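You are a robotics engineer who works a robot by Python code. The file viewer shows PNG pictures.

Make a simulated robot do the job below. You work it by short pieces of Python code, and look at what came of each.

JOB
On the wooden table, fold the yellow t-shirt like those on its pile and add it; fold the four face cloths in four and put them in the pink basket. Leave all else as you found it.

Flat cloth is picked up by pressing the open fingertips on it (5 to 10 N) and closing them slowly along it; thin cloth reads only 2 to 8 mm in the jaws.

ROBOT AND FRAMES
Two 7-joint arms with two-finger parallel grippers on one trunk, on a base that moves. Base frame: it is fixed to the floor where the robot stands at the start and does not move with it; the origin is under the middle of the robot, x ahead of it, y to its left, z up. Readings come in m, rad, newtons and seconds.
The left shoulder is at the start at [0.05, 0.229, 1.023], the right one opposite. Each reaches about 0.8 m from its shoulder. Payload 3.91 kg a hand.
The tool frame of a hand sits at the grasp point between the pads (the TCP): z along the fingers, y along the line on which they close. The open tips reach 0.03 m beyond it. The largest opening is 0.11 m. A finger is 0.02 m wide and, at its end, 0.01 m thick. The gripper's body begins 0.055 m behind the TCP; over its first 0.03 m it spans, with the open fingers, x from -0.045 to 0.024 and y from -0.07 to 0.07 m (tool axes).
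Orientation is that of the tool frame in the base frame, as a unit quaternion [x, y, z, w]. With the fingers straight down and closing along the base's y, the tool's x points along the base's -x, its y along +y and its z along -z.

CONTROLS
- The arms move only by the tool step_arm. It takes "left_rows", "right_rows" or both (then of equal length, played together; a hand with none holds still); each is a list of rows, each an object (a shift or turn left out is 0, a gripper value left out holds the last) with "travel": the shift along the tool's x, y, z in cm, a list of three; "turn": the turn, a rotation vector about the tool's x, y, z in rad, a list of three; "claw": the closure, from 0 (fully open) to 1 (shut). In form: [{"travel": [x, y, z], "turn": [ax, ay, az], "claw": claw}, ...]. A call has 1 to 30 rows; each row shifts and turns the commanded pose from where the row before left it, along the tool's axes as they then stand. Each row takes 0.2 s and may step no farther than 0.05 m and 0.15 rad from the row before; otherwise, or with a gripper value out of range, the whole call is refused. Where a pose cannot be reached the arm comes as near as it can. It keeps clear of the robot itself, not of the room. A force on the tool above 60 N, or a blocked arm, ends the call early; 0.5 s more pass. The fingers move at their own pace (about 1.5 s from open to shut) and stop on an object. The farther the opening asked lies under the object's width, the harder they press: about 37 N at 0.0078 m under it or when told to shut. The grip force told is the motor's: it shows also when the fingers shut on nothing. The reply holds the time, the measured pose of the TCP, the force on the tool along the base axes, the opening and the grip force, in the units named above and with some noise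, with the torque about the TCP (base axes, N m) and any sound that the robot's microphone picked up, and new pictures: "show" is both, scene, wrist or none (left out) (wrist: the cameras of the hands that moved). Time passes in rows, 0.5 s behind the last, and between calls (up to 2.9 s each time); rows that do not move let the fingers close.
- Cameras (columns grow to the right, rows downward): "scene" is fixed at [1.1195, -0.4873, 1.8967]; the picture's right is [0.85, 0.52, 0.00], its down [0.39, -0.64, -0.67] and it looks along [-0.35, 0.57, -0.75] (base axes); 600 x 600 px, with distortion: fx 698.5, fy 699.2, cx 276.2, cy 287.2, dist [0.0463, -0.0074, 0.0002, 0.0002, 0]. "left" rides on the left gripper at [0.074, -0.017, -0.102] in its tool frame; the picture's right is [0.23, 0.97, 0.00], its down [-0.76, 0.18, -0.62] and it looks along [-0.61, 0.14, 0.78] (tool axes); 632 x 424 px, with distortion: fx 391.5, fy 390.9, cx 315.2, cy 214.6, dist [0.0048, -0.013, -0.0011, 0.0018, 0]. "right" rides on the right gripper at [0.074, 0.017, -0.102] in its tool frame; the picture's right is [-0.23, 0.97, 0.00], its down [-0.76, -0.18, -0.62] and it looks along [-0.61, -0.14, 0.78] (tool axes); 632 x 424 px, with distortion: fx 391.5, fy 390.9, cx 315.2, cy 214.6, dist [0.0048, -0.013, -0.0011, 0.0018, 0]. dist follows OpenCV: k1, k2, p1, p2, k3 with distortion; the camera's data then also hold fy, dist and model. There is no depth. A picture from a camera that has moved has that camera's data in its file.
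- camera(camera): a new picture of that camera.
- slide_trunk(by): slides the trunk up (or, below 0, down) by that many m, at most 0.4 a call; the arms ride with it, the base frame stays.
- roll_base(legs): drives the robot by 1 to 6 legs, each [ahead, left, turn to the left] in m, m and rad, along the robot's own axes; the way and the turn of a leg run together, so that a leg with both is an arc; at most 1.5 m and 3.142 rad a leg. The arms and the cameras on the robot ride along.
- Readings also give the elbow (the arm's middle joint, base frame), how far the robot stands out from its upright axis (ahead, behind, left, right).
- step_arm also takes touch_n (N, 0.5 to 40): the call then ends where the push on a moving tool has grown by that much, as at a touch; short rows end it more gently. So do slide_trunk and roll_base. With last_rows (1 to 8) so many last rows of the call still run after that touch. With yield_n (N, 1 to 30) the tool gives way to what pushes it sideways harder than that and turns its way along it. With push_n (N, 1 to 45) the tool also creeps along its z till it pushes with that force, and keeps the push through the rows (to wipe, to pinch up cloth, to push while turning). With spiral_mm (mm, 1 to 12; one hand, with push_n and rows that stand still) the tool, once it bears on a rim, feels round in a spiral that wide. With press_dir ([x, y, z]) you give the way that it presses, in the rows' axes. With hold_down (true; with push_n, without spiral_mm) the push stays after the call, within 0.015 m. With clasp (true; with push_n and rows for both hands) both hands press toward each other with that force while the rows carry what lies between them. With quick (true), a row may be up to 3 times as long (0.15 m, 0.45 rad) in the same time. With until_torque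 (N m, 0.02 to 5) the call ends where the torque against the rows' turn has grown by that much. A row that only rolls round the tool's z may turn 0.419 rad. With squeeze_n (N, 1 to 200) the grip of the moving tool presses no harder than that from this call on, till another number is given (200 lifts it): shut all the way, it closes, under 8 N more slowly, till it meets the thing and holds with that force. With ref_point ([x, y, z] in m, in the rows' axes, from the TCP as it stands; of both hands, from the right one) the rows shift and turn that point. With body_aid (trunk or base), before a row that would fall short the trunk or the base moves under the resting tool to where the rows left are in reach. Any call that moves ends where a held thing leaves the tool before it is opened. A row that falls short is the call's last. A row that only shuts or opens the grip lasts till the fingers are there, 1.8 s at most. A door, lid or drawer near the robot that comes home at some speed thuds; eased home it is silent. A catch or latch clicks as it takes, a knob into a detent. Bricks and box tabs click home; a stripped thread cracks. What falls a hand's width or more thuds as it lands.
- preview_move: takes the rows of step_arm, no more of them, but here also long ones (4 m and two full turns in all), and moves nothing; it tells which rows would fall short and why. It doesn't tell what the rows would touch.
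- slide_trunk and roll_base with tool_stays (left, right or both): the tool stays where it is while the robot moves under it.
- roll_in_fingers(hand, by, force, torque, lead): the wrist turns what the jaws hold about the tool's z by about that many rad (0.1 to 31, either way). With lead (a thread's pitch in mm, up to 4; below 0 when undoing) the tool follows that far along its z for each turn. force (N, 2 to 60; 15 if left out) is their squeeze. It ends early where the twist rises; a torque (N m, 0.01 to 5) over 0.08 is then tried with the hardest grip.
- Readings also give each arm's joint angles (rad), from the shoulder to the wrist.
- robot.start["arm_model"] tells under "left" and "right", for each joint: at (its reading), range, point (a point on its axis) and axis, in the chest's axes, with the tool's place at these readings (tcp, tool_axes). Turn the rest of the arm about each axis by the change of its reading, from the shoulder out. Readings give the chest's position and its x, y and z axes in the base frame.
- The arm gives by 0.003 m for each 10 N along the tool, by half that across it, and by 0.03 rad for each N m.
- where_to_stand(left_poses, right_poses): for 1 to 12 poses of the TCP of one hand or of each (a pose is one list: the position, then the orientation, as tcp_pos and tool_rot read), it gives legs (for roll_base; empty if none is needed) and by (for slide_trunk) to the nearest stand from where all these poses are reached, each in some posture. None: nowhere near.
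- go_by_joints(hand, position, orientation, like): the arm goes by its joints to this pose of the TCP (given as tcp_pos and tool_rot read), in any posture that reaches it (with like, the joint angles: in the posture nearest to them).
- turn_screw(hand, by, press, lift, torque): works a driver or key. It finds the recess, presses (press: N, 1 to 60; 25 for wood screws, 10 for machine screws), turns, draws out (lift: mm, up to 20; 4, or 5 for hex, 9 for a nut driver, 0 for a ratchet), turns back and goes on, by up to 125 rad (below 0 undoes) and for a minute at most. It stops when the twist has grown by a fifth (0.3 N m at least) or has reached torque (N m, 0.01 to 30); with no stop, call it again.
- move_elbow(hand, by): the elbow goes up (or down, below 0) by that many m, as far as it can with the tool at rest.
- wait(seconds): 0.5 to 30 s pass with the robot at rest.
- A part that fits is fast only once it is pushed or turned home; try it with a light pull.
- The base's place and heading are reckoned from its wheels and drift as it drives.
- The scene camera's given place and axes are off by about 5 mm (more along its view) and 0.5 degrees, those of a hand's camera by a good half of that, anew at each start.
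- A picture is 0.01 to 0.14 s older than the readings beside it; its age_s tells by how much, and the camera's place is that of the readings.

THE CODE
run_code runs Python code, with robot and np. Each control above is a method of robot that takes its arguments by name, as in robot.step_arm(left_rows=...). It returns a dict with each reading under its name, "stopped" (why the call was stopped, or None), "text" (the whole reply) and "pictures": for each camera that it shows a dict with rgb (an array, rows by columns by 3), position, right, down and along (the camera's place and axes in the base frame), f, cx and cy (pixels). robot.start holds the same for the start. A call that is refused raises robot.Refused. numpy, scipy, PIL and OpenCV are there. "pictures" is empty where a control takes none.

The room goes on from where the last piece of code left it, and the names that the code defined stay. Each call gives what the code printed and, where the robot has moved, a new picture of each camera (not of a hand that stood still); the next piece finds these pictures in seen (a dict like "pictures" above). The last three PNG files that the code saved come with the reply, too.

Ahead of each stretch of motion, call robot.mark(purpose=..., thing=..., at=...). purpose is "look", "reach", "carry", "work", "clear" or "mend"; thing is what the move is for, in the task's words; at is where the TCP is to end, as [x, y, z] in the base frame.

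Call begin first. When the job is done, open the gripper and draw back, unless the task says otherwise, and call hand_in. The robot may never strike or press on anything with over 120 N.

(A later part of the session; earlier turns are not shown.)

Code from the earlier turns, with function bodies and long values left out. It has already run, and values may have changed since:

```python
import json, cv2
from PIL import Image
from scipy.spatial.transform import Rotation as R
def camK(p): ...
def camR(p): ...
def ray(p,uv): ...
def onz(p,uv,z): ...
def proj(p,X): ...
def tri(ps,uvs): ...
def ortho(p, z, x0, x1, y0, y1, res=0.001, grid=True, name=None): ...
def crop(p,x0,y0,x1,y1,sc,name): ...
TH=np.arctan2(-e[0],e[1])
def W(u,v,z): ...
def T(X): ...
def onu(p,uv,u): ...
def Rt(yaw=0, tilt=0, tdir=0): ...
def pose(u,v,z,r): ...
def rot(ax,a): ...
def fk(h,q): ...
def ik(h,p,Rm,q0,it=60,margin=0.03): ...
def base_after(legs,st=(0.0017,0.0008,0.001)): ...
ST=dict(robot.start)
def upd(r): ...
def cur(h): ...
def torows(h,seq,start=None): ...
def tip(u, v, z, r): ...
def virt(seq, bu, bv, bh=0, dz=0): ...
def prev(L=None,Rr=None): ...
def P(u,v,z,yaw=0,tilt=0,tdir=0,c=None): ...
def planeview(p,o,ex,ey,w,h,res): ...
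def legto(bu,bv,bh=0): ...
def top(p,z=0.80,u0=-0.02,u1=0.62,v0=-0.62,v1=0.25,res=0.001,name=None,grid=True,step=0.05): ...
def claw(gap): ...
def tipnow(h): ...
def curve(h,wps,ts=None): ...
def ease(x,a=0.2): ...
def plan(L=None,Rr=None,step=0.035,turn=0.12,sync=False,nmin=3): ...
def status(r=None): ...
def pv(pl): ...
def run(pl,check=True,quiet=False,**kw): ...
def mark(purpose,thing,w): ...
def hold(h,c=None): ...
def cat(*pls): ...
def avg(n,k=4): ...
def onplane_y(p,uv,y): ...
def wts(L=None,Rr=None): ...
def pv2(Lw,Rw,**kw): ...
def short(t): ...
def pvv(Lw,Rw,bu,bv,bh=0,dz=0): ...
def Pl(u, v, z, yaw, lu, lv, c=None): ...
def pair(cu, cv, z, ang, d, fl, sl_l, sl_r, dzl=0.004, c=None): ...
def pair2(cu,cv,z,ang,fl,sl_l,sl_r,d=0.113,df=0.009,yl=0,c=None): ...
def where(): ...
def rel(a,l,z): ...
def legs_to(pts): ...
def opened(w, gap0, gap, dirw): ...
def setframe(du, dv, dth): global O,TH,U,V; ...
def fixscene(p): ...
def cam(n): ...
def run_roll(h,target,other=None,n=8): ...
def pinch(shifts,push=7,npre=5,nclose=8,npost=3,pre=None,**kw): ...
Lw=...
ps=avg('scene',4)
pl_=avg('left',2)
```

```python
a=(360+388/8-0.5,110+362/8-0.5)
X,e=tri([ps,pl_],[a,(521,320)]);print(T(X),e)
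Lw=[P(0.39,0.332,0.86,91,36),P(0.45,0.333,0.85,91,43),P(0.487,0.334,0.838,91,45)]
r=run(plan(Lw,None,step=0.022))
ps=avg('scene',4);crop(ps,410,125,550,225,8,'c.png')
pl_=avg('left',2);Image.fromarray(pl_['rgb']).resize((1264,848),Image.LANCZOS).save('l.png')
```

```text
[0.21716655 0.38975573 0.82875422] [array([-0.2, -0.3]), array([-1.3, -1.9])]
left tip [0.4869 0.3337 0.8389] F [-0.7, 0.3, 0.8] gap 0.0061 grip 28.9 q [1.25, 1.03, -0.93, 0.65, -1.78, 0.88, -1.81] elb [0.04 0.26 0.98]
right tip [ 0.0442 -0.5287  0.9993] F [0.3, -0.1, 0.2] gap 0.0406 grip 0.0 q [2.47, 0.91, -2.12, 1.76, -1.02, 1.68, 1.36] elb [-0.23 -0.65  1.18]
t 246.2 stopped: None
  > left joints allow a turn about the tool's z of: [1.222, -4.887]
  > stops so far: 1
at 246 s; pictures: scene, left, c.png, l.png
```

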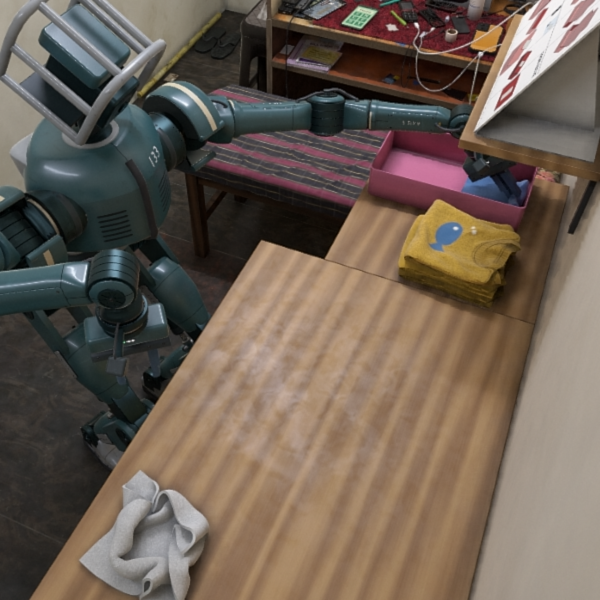

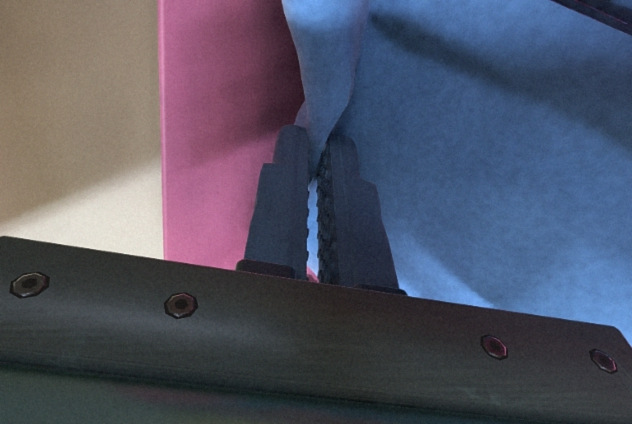

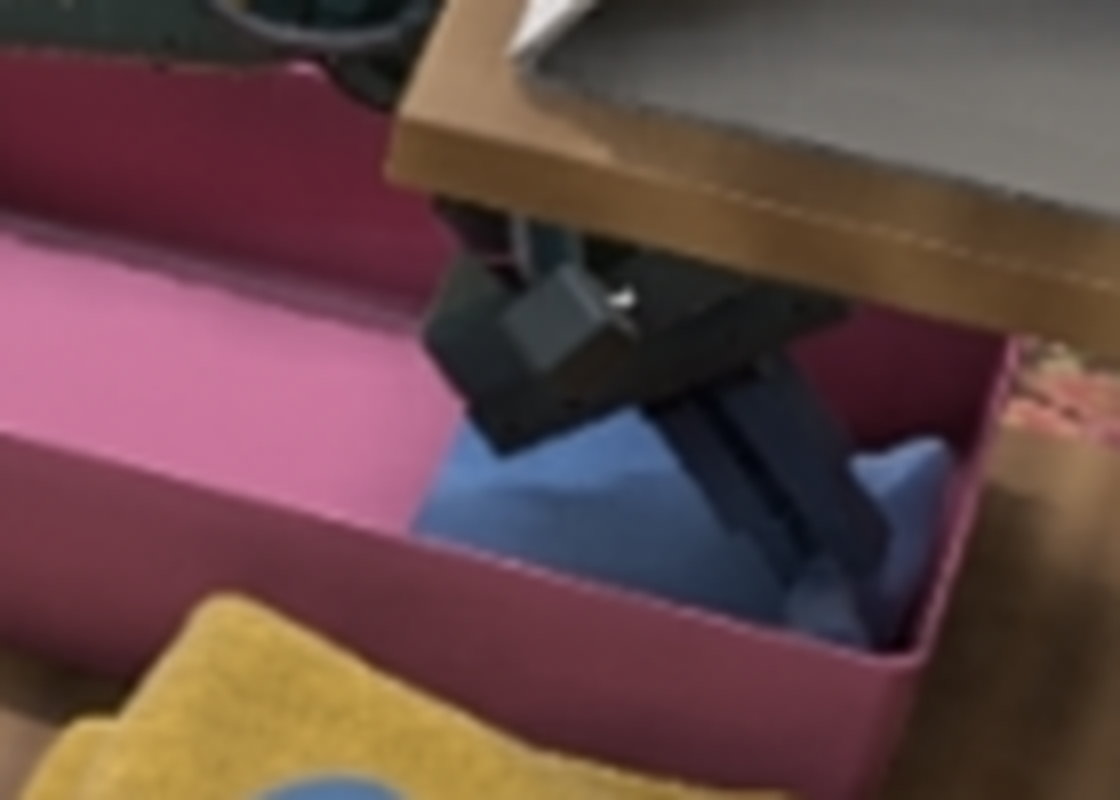

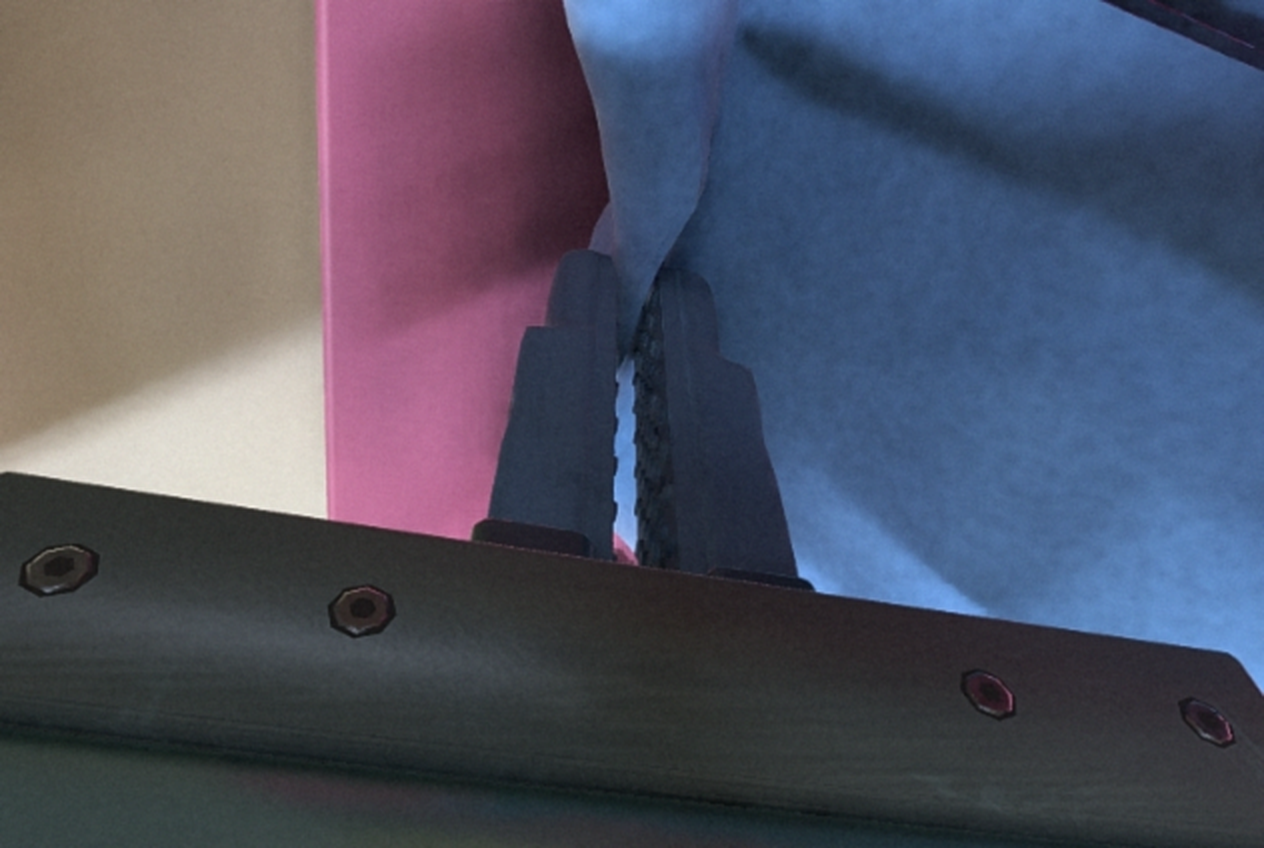

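```python
o=P(0.484,0.334,0.841,91,45,0,claw(0.022))
Lw=[P(0.462,0.334,0.868,91,44),P(0.39,0.33,0.925,88,36),P(0.33,0.32,0.97,80,25,0,claw(0.035))]
mark('clear','blue face cloth',Lw[-1])
run({'left':[o,o,o]},quiet=True)
r=run(plan(Lw,None,step=0.03))
ps=avg('scene',4);crop(ps,410,125,550,225,8,'c.png')
pl_=avg('left',2);Image.fromarray(pl_['rgb']).resize((1264,848),Image.LANCZOS).save('l.png')
```

```text
left tip [0.3303 0.32   0.9706] F [-0.2, 0.2, 0.0] gap 0.0334 grip 0.1 q [1.48, 1.32, -0.91, 1.2, -1.84, 1.66, -1.7] elb [-0.03  0.32  1.02]
right tip [ 0.0443 -0.5287  0.9992] F [0.4, -0.1, 0.2] gap 0.0406 grip 0.1 q [2.47, 0.91, -2.12, 1.76, -1.02, 1.68, 1.36] elb [-0.23 -0.65  1.18]
t 249.1 stopped: None
  > left joints allow a turn about the tool's z of: [1.222, -4.712]
  > stops so far: 1
at 249 s; pictures: scene, left, c.png, l.png
```

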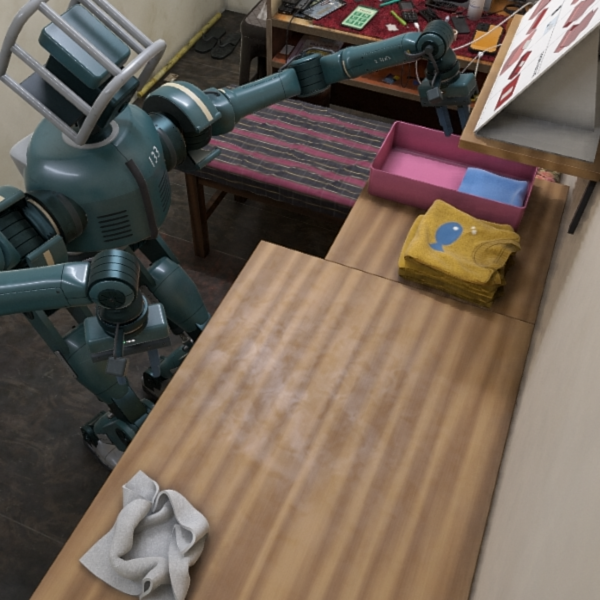

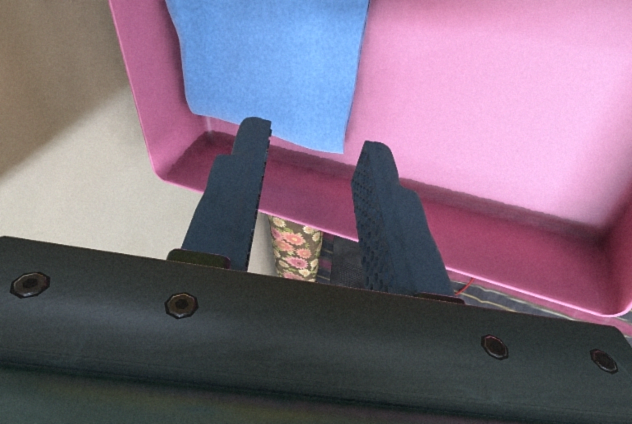

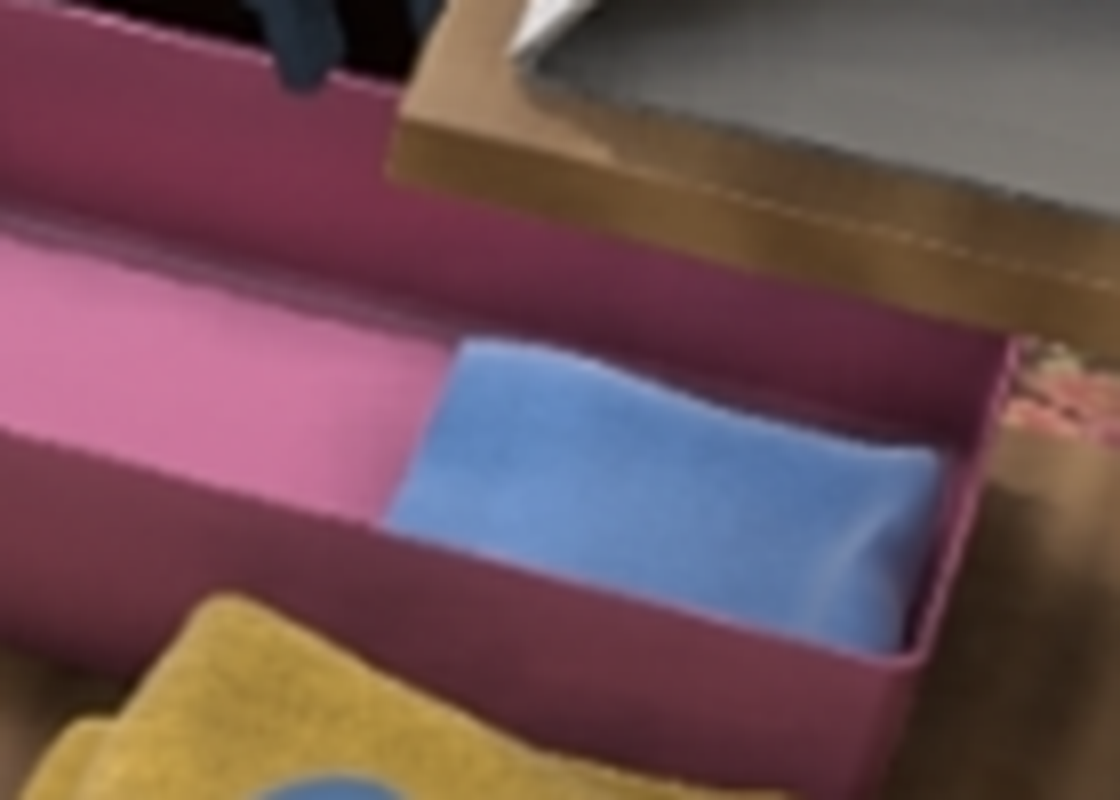

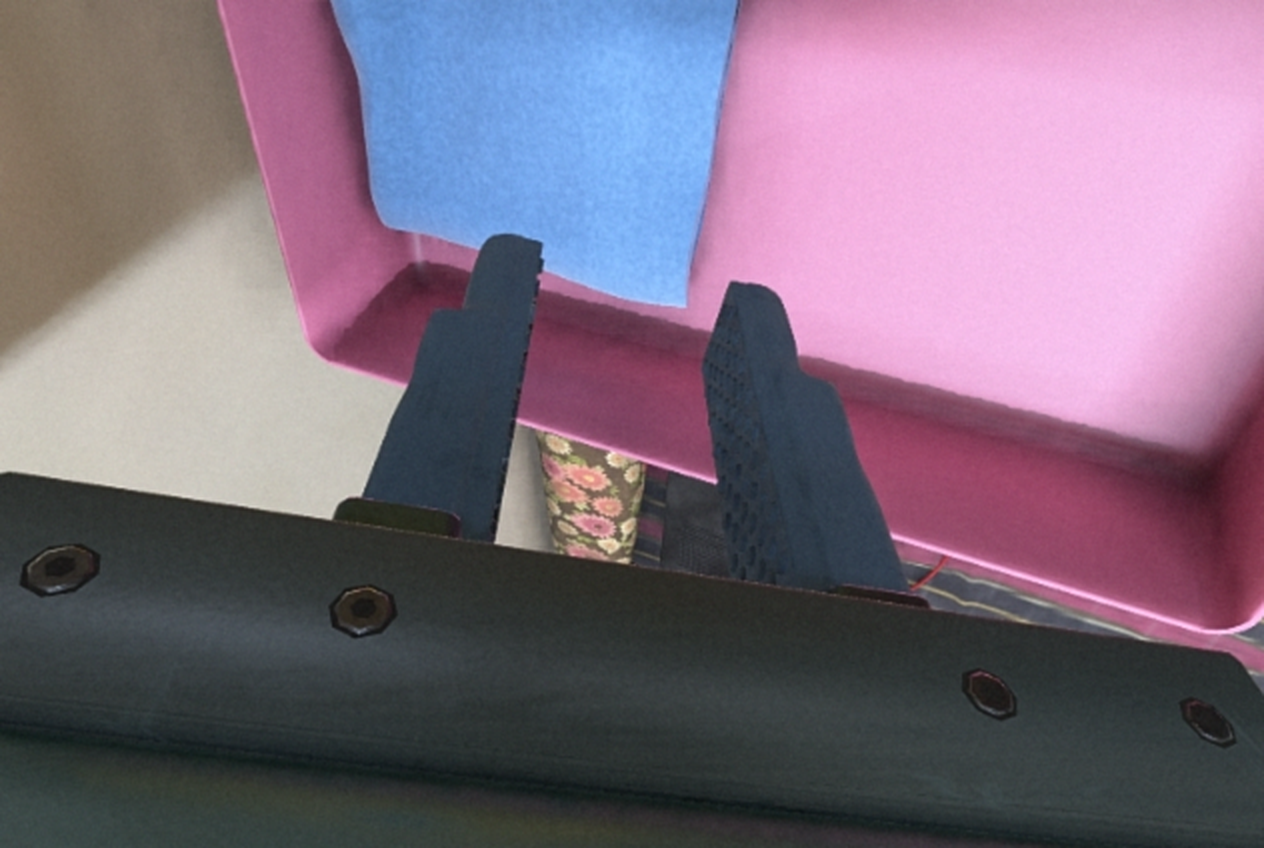

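```python
ps=avg('scene',8);top(ps,z=0.805,u0=-0.03,u1=0.27,v0=-0.85,v1=-0.53,res=0.0003,name='top.png',step=0.05)
crop(ps,60,450,230,600,7,'c.png')
```

```text
at 249 s; pictures: top.png, c.png
```

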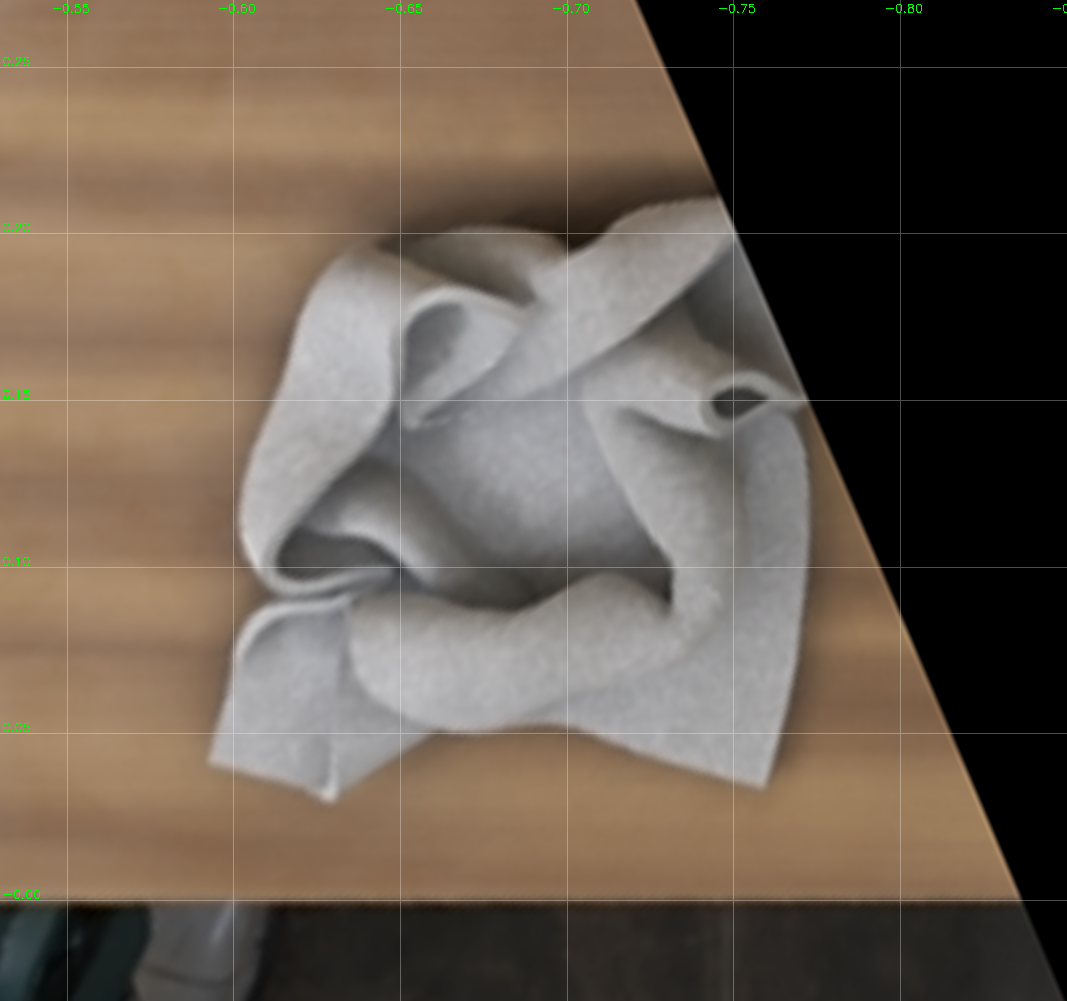

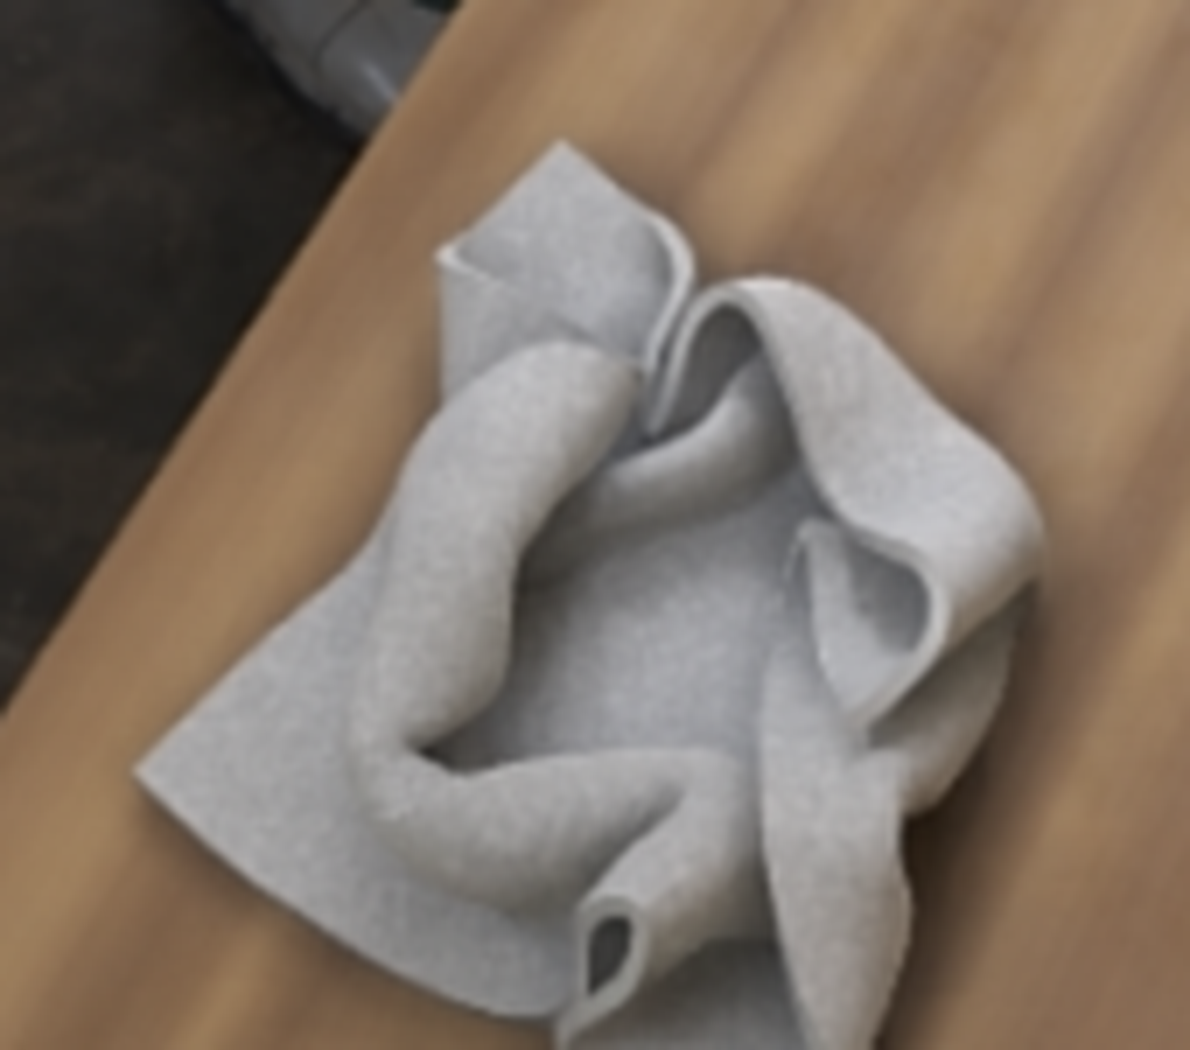

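```python
def rel(w,bu,bv,bh=0): 
    v=virt([w],bu,bv,bh)[0]; return (v[0],v[1],w[2])
for bu in (-0.30,-0.26):
    Lw=[Pl(0.06,-0.59,0.93,90,0,-14),Pl(0.06,-0.612,0.81,90,0,-14),Pl(0.10,-0.57,0.95,90,8,-12),Pl(0.15,-0.555,1.12,90,22,-10)]
    Rw=[Pl(0.055,-0.76,0.93,-270,0,10),Pl(0.055,-0.742,0.805,-270,0,10),Pl(0.10,-0.78,0.95,-270,8,10),Pl(0.15,-0.805,1.12,-270,22,10)]
    print(bu,pvv(Lw,Rw,bu,-0.68,0)[:600])
```

```text
-0.3 every row is in reach
-0.26 every row is in reach
at 249 s; pictures: scene
```

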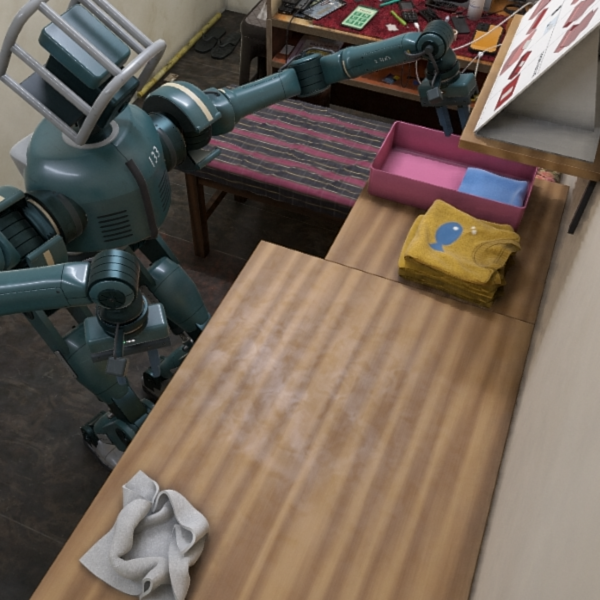

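```python
for bu in (-0.31,-0.35):
  for ln in (15,25):
    vc=-0.68
    Lw=[Pl(0.06,-0.59,0.93,90,0,-14),Pl(0.06,-0.612,0.81,90,0,-14),Pl(0.05,-0.57,0.95,90,8,-12),Pl(0.02,-0.555,1.09,90,ln,-10),Pl(-0.04,-0.555,1.05,90,ln,-10),Pl(-0.03,-0.555,0.97,90,10,-10),Pl(0.1,-0.555,0.93,90,5,-10),Pl(0.25,-0.555,0.92,90,10,-10),Pl(0.1,-0.555,0.815,90,10,-10)]
    Rw=[Pl(0.055,-0.76,0.93,-270,0,10),Pl(0.055,-0.742,0.805,-270,0,10),Pl(0.05,-0.78,0.95,-270,8,10),Pl(0.02,-0.805,1.09,-270,ln,10),Pl(-0.04,-0.805,1.05,-270,ln,10),Pl(-0.03,-0.805,0.97,-270,10,10),Pl(0.1,-0.805,0.93,-270,5,10),Pl(0.25,-0.805,0.92,-270,10,10),Pl(0.1,-0.805,0.815,-270,10,10)]
    print(bu,ln,short(pvv(Lw,Rw,bu,-0.68,0)))
print({k:v for k,v in ST.items() if 'stands' in k or 'trunk' in k or 'chest pos' in k})
```

```text
-0.31 15 every row is in reach
-0.31 25 every row is in reach
-0.35 15 every row is in reach
-0.35 25 every row is in reach
{'trunk travel left (down, up)': [-0.242, 0.261], 'stands out': [0.51, 0.3, 0.65, 0.54], 'chest position': [0.2401, 0.2379, 1.021]}
at 249 s; pictures: scene
```

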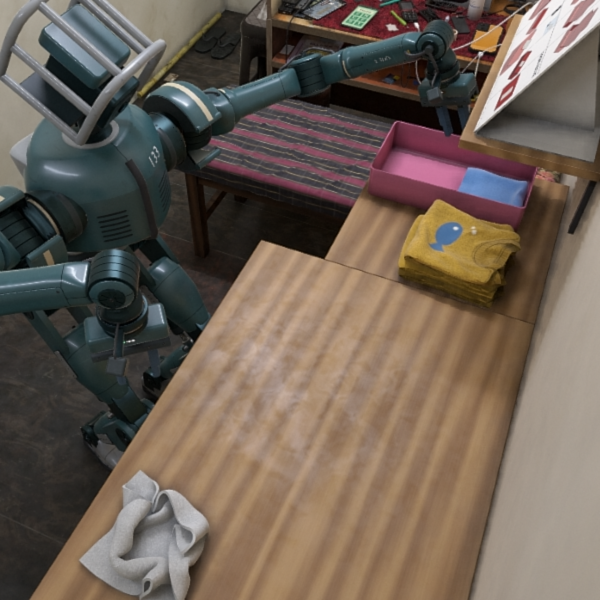

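```python
pr_=avg('right',4)
im=dict(pr_);im['rgb']=np.clip((pr_['rgb']/255.)**0.6*255,0,255).astype(np.uint8)
top(im,z=0.0,u0=-1.3,u1=0.3,v0=-1.8,v1=0.2,res=0.002,name='r.png',step=0.1)
Image.fromarray(im['rgb']).resize((1264,848),Image.LANCZOS).save('r2.png')
print('start',T([0,0,0]),np.degrees(-TH))
for z in (0,0.15,0.3): print(z,[np.round(T(x),2) for x in onz(pr_,[(527,222),(560,200),(590,165),(632,200)],z)])
```

```text
start [-0.56906958 -0.35298449  0.        ] -9.746705235179844
0 [array([-1.05, -0.11,  0.  ]), array([-1.07, -0.24,  0.  ]), array([-1.05, -0.39,  0.  ]), array([-1.3 , -0.36,  0.  ])]
0.15 [array([-0.9 , -0.18,  0.15]), array([-0.92, -0.29,  0.15]), array([-0.9 , -0.42,  0.15]), array([-1.12, -0.39,  0.15])]
0.3 [array([-0.75, -0.24,  0.3 ]), array([-0.77, -0.34,  0.3 ]), array([-0.75, -0.45,  0.3 ]), array([-0.94, -0.42,  0.3 ])]
at 249 s; pictures: r.png, r2.png
```

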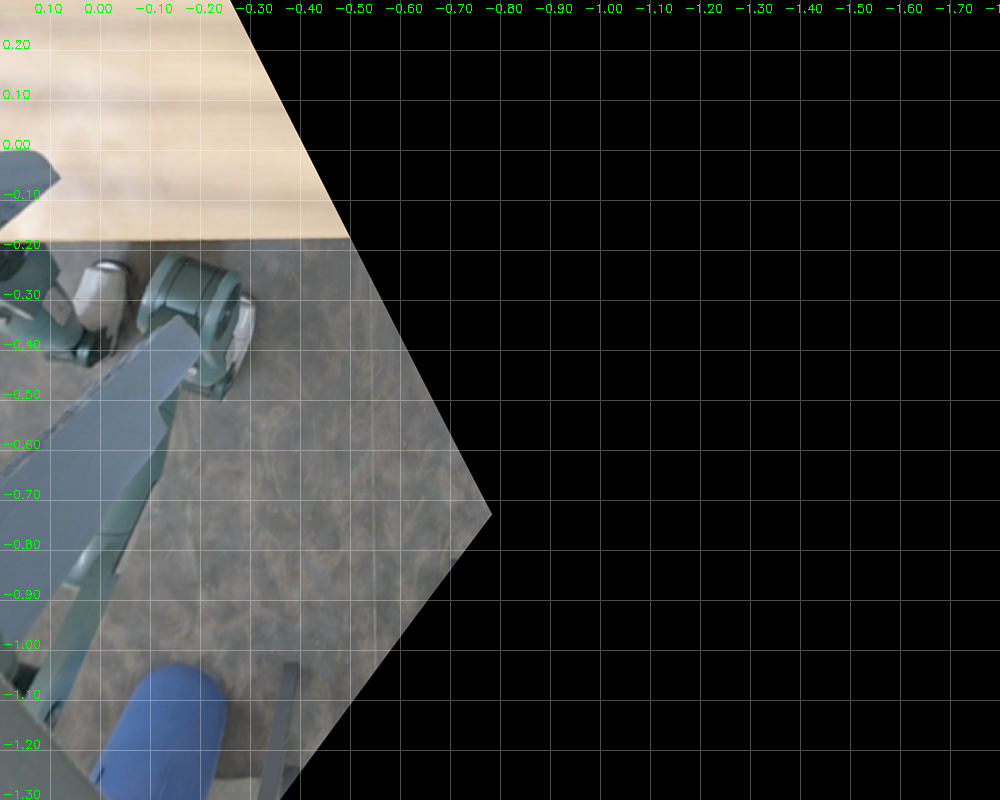

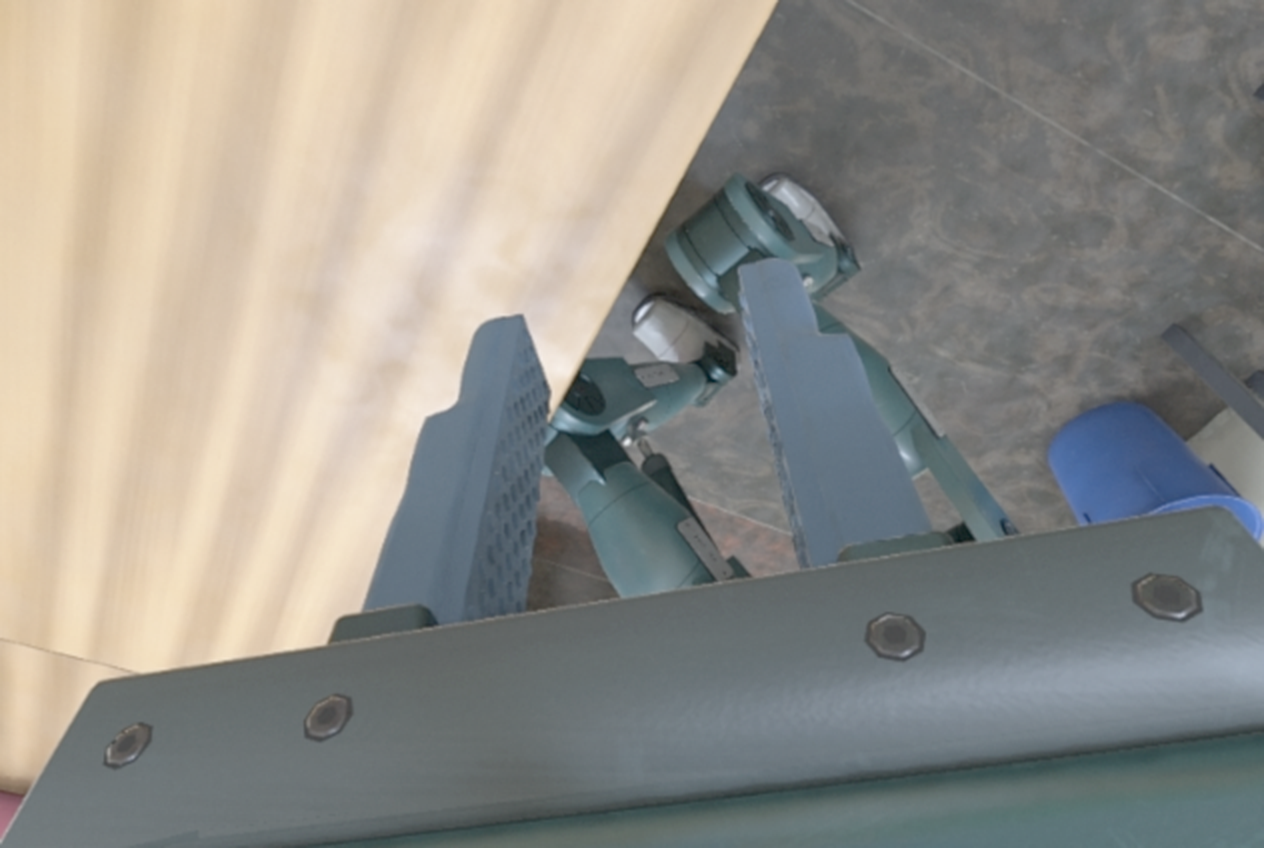

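```python
LW=Pl(0.06,-0.595,0.93,90,0,-14,claw(0.03));RW=Pl(0.055,-0.765,0.93,-270,0,10,claw(0.034))
mark('reach','white face cloth',LW)
r=run(plan([P(0.30,0.22,1.0,85,20),P(0.27,0.14,1.0,85,15)],None,step=0.04),quiet=True)
pb=avg('left',2);top(pb,z=0.825,u0=0.14,u1=0.56,v0=0.18,v1=0.48,res=0.0005,name='b.png')
r=run(plan([P(0.17,-0.03,0.98,80,8),rel(LW,-0.31,-0.68)],[Pl(0.035,-0.43,0.96,-250,0,5),rel(RW,-0.31,-0.68)],step=0.04,turn=0.14,sync=True))
r=upd(robot.roll_base(legs=legs_to([(-0.31,-0.68,0)])));status(r);print(where())
```

```text
left tip [ 0.0858 -0.1692  0.928 ] F [-0.2, 0.1, 0.4] gap 0.0304 grip 0.1 q [1.8, 0.73, -1.42, 2.05, -1.23, 1.52, -0.21] elb [0.09 0.18 1.08]
right tip [ 0.0388 -0.3321  0.9281] F [0.2, 0.1, 0.2] gap 0.0346 grip 0.0 q [2.45, 0.57, -2.15, 2.05, -0.85, 1.11, 2.7] elb [-0.16 -0.59  1.22]
t 253.7 stopped: None
  > left joints allow a turn about the tool's z of: [2.793, -3.84]
  > right joints allow a turn about the tool's z of: [0.698, -5.934]
  > stops so far: 1
left tip [ 0.0577 -0.593   0.9281] F [-0.1, -0.1, -0.1] gap 0.0304 grip 0.0 q [1.8, 0.73, -1.42, 2.05, -1.23, 1.52, -0.21] elb [-0.02 -0.26  1.08]
right tip [ 0.0509 -0.7628  0.9284] F [0.2, 0.1, 0.1] gap 0.0346 grip 0.2 q [2.45, 0.57, -2.15, 2.05, -0.85, 1.11, 2.7] elb [-0.09 -1.06  1.22]
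t 258.6 stopped: None
  > stops so far: 1
(array([-0.309, -0.672]), -0.5)
at 259 s; pictures: scene, right, left, b.png
```

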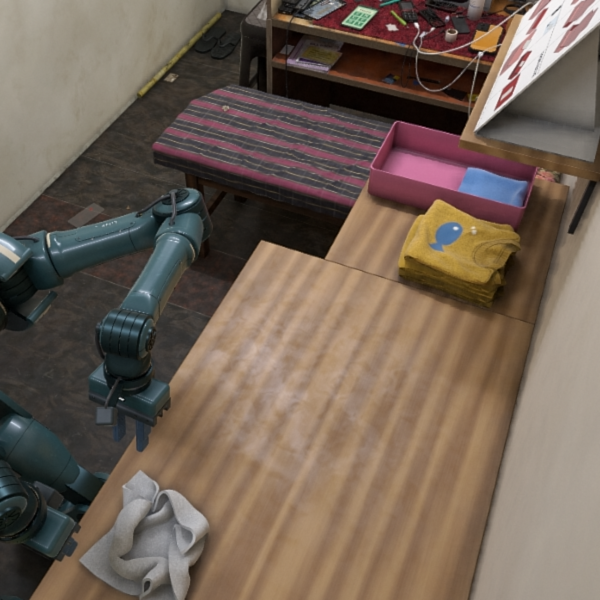

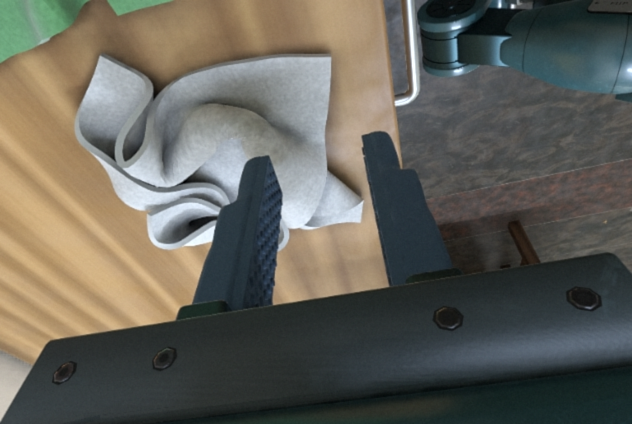

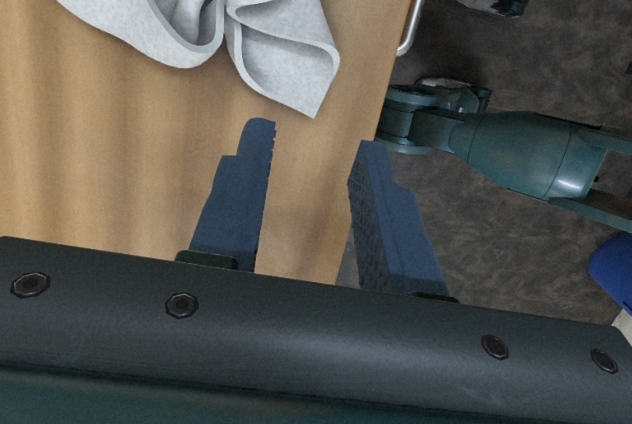

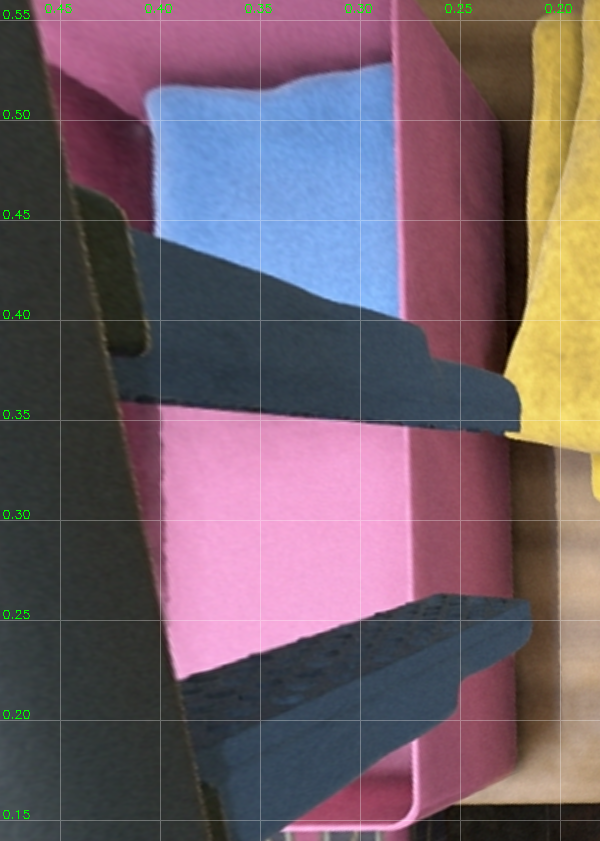

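```python
pl_=avg('left',3);pr_=avg('right',3);ps=avg('scene',3)
print('W1 L',[np.round(T(onz(pl_,[(314,117)],z)[0]),3) for z in (0.808,0.815)])
print('W2 R',[np.round(T(onz(pr_,[(331,57)],z)[0]),3) for z in (0.804,0.81)])
X,e=tri([pl_,pr_],[(314,117),(361,222)]);print('W1 tri',T(X),e)
X,e=tri([pl_,pr_],[(339,60),(363,203)]);print('ridge tri',T(X),e)
X,e=tri([pl_,pr_],[(401,53),(400,103)]);print('handle tri',T(X),e)
print('edge L',np.round([T(x) for x in onz(pl_,[(410,0),(335,285)],0.804)],3),'edge R',np.round([T(x) for x in onz(pr_,[(383,0),(398,130)],0.80)],3))
top(pl_,z=0.808,u0=-0.02,u1=0.16,v0=-0.70,v1=-0.53,res=0.00025,name='l.png',step=0.02)
top(pr_,z=0.804,u0=-0.02,u1=0.26,v0=-0.85,v1=-0.55,res=0.0004,name='r.png',step=0.02)
```

```text
W1 L [array([ 0.049, -0.585,  0.808]), array([ 0.05 , -0.586,  0.815])]
W2 R [array([ 0.04 , -0.735,  0.804]), array([ 0.04 , -0.738,  0.81 ])]
W1 tri [ 0.04768848 -0.58604461  0.81853735] [array([4. , 1.5]), array([-3.1, -0. ])]
ridge tri [ 0.04158944 -0.62329682  0.83028596] [array([4. , 1.6]), array([-3.2, -0. ])]
handle tri [-0.01337133 -0.6362911   0.72919674] [array([-4. , -1.9]), array([3.9, 0.3])]
edge L [[ 0.006 -0.665  0.804]
 [ 0.003 -0.451  0.804]] edge R [[ 0.004 -0.76   0.8  ]
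 [ 0.002 -0.663  0.8  ]]
at 259 s; pictures: l.png, r.png
```

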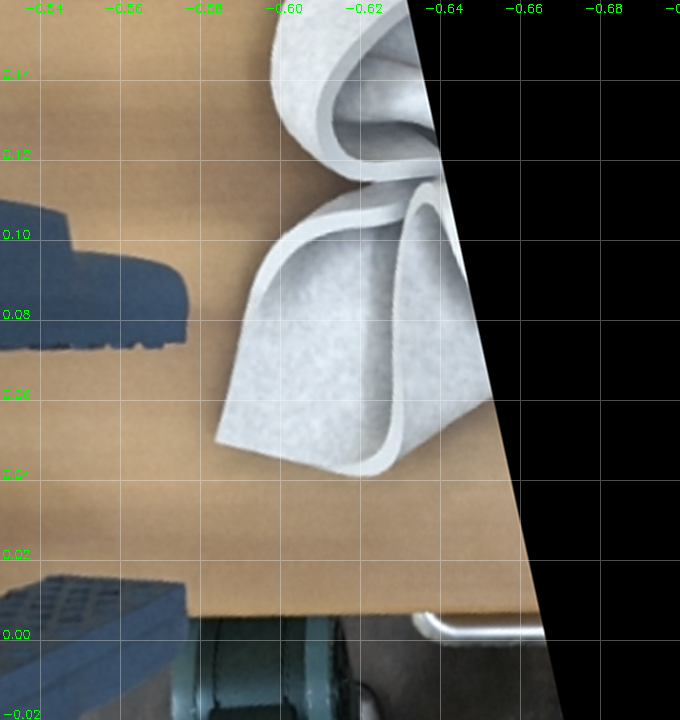

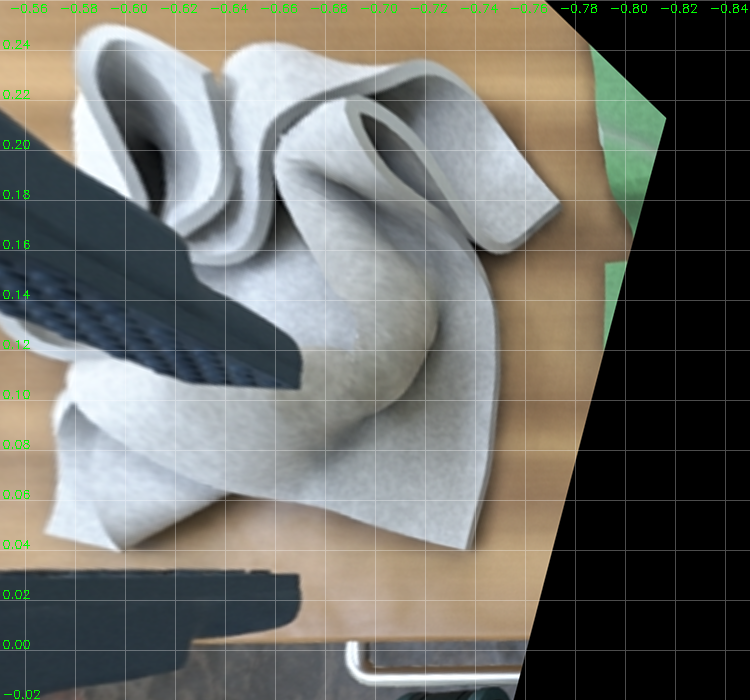

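```python
def tipsdraw(h,p,name):
    pp,rr=cur(h);g=ST[h+'_finger_gap'];im=Image.fromarray(p['rgb']).crop((200,90,440,230)).resize((1200,700),Image.LANCZOS)
    from PIL import ImageDraw
    d=ImageDraw.Draw(im)
    for s in(-1,1):
        pts=[pp+rr.apply([x,s*(g/2+y),0.03]) for x,y in[(0.01,0),(0.01,0.01),(-0.01,0.01),(-0.01,0),(0.01,0)]]
        q=[tuple((proj(p,X)[0]+0.5-np.array([200,90]))*5) for X in pts];d.line(q,fill=(255,0,0),width=2)
    im.save(name)
tipsdraw('left',pl_,'l.png');tipsdraw('right',pr_,'r.png')
print(T(pl_['position']),T(pr_['position']))
```

```text
[ 0.07359785 -0.63302565  1.0745    ] [ 0.03024842 -0.85762887  1.0444    ]
at 259 s; pictures: l.png, r.png
```

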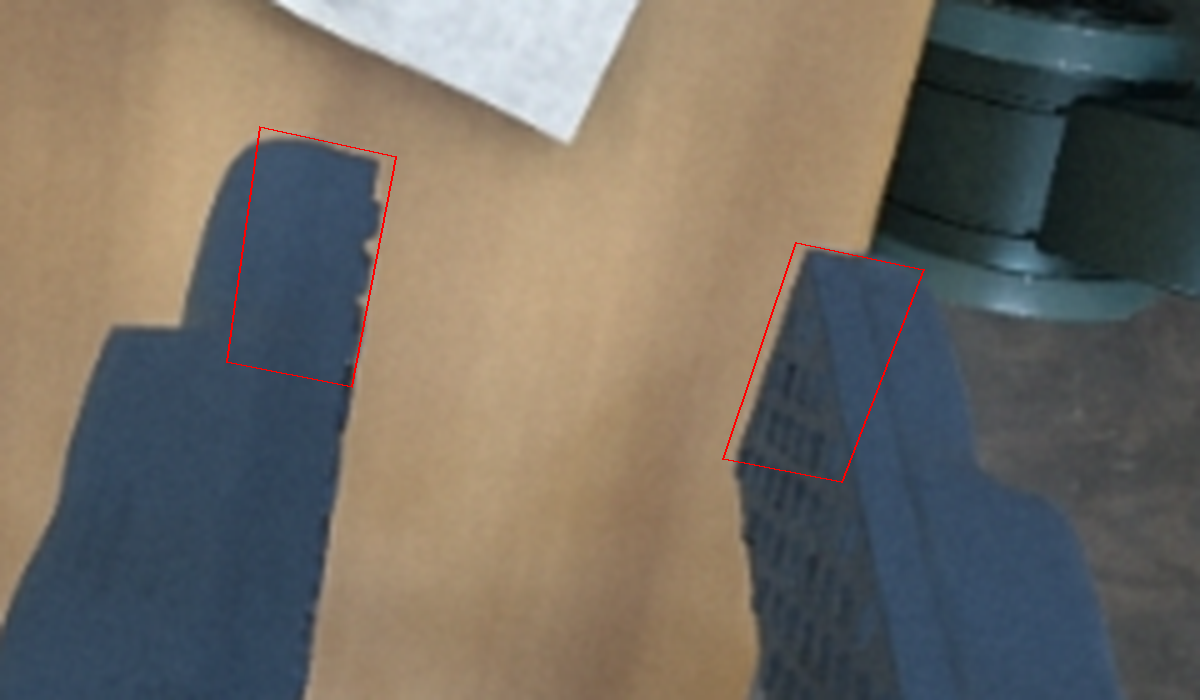

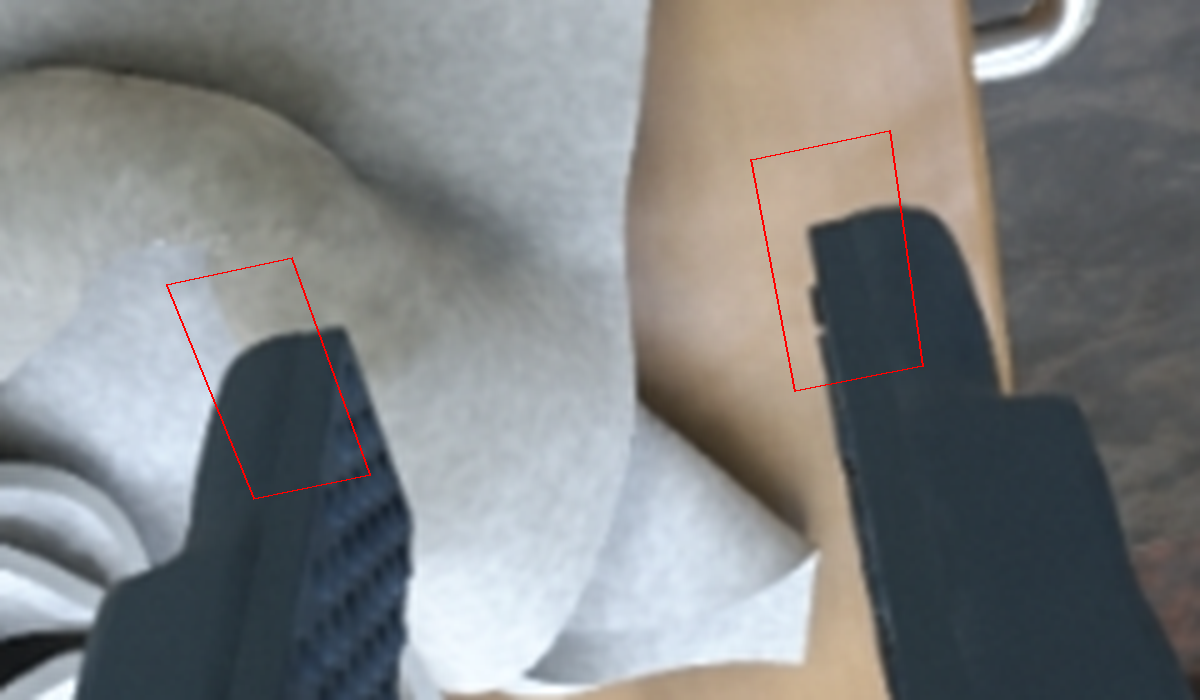

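```python
from scipy.optimize import least_squares
def screws(p,guess):
    g=cv2.GaussianBlur(p['rgb'].astype(np.float32),(0,0),1.0);out=[]
    for x,y in guess:
        w=g[y-18:y+19,x-26:x+27];m=(w[...,0]-w[...,2]);m=np.clip(m-np.median(m)-6,0,None)>0
        ys,xs=np.nonzero(m);out.append((x-26+(xs.min()+xs.max())/2,y-18+(ys.min()+ys.max())/2))
    return np.array(out)
sl=np.array([(30,285),(181,305),(495,347),(604,361)],float);sr=np.array([(64,373),(163,358),(447,317),(584,298)],float)
def toolcam(h,p):
    pp,rr=cur(h);q=dict(p);q['position']=rr.inv().apply(np.array(p['position'])-pp)
    for k in('right','down','along'):q[k]=rr.inv().apply(p[k])
    return q
cl=toolcam('left',pl_);cr=toolcam('right',pr_)
d=ray(cl,sl);S=cl['position']+d*((0.024-cl['position'][0])/d[:,0])[:,None];print(S.round(4))
gl=ST['left_finger_gap'];gr=ST['right_finger_gap']
tl=np.array([(200+378/5-0.5,90+160/5-0.5),(200+806/5-0.5,90+252/5-0.5),(200+736/5-0.5,90+468/5-0.5)])
tr=np.array([(200+345/5-0.5,90+328/5-0.5),(200+808/5-0.5,90+230/5-0.5),(200+412/5-0.5,90+522/5-0.5)])
d=ray(cl,tl);F=cl['position']+d*((0.03-cl['position'][2])/d[:,2])[:,None];print(F.round(4))
Fr=np.array([[F[1,0],-(F[1,1]+(gr-gl)/2),0.03],[F[0,0],-(F[0,1]-(gr-gl)/2),0.03],[F[2,0],-(F[2,1]+(gr-gl)/2),0.03]])
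Sr=S[::-1]*[1,-1,1]
def adj(c,x):
    q=dict(c);q['position']=np.array(c['position'])+x[:3];Rr=R.from_rotvec(x[3:])
    for k in('right','down','along'):q[k]=Rr.apply(c[k])
    return q
def res(x): return np.r_[(proj(adj(cr,x),np.r_[Sr,Fr])-np.r_[sr,tr]).ravel(),x[:3]/0.004,x[3:]/0.008]
s=least_squares(res,np.zeros(6));print(s.x.round(4),np.degrees(s.x[3:]).round(2),s.fun.round(1))
XR=s.x.copy()
```

```text
[[ 0.024  -0.0458 -0.0663]
 [ 0.024  -0.0252 -0.066 ]
 [ 0.024   0.0257 -0.0655]
 [ 0.024   0.0468 -0.0653]]
[[ 0.0095 -0.0165  0.03  ]
 [ 0.0094  0.0161  0.03  ]
 [-0.0106  0.0164  0.03  ]]
[ 0.0077 -0.0027 -0.0044 -0.0104  0.0004  0.0099] [-0.6   0.02  0.57] [-0.8 -0.8  0.3  0.3  0.9  0.3 -0.8  0.2  0.2 -0.1 -0.1 -1.3  0.6  1.3
  1.9 -0.7 -1.1 -1.3  0.   1.2]
at 259 s; pictures: none, as the robot has not moved
```

```python
def cam(n):
    p=robot.camera(camera=n)['pictures'][n]
    if n=='scene': return fixscene(p)
    if n=='right':
        pp,rr=cur('right');q=dict(p);q['position']=np.array(p['position'])+rr.apply(XR[:3]);Rr=R.from_rotvec(rr.apply(XR[3:]))
        for k in('right','down','along'):q[k]=Rr.apply(p[k])
        return q
    return p
pr_=avg('right',3)
print('W2 R',[np.round(T(onz(pr_,[(331,57)],z)[0]),3) for z in (0.804,0.81)])
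X,e=tri([pl_,pr_],[(314,117),(361,222)]);print('W1 tri',T(X),e)
X,e=tri([pl_,pr_],[(339,60),(363,203)]);print('ridge tri',T(X),e)
X,e=tri([pl_,pr_],[(401,53),(400,103)]);print('handle tri',T(X),e)
print('edge R',np.round([T(x) for x in onz(pr_,[(383,0),(398,130)],0.80)],3))
top(pr_,z=0.804,u0=-0.02,u1=0.16,v0=-0.80,v1=-0.63,res=0.00025,name='r.png',step=0.02)
```

```text
W2 R [array([ 0.041, -0.743,  0.804]), array([ 0.041, -0.746,  0.81 ])]
W1 tri [ 0.04872527 -0.58548782  0.81409656] [array([1.8, 0.7]), array([-1.4,  0. ])]
ridge tri [ 0.0423915  -0.62333717  0.82577446] [array([1.9, 0.7]), array([-1.4,  0. ])]
handle tri [-0.01488567 -0.63640542  0.72140715] [array([-4.5, -2.1]), array([4.3, 0.2])]
edge R [[ 0.004 -0.766  0.8  ]
 [ 0.003 -0.669  0.8  ]]
at 259 s; pictures: r.png
```

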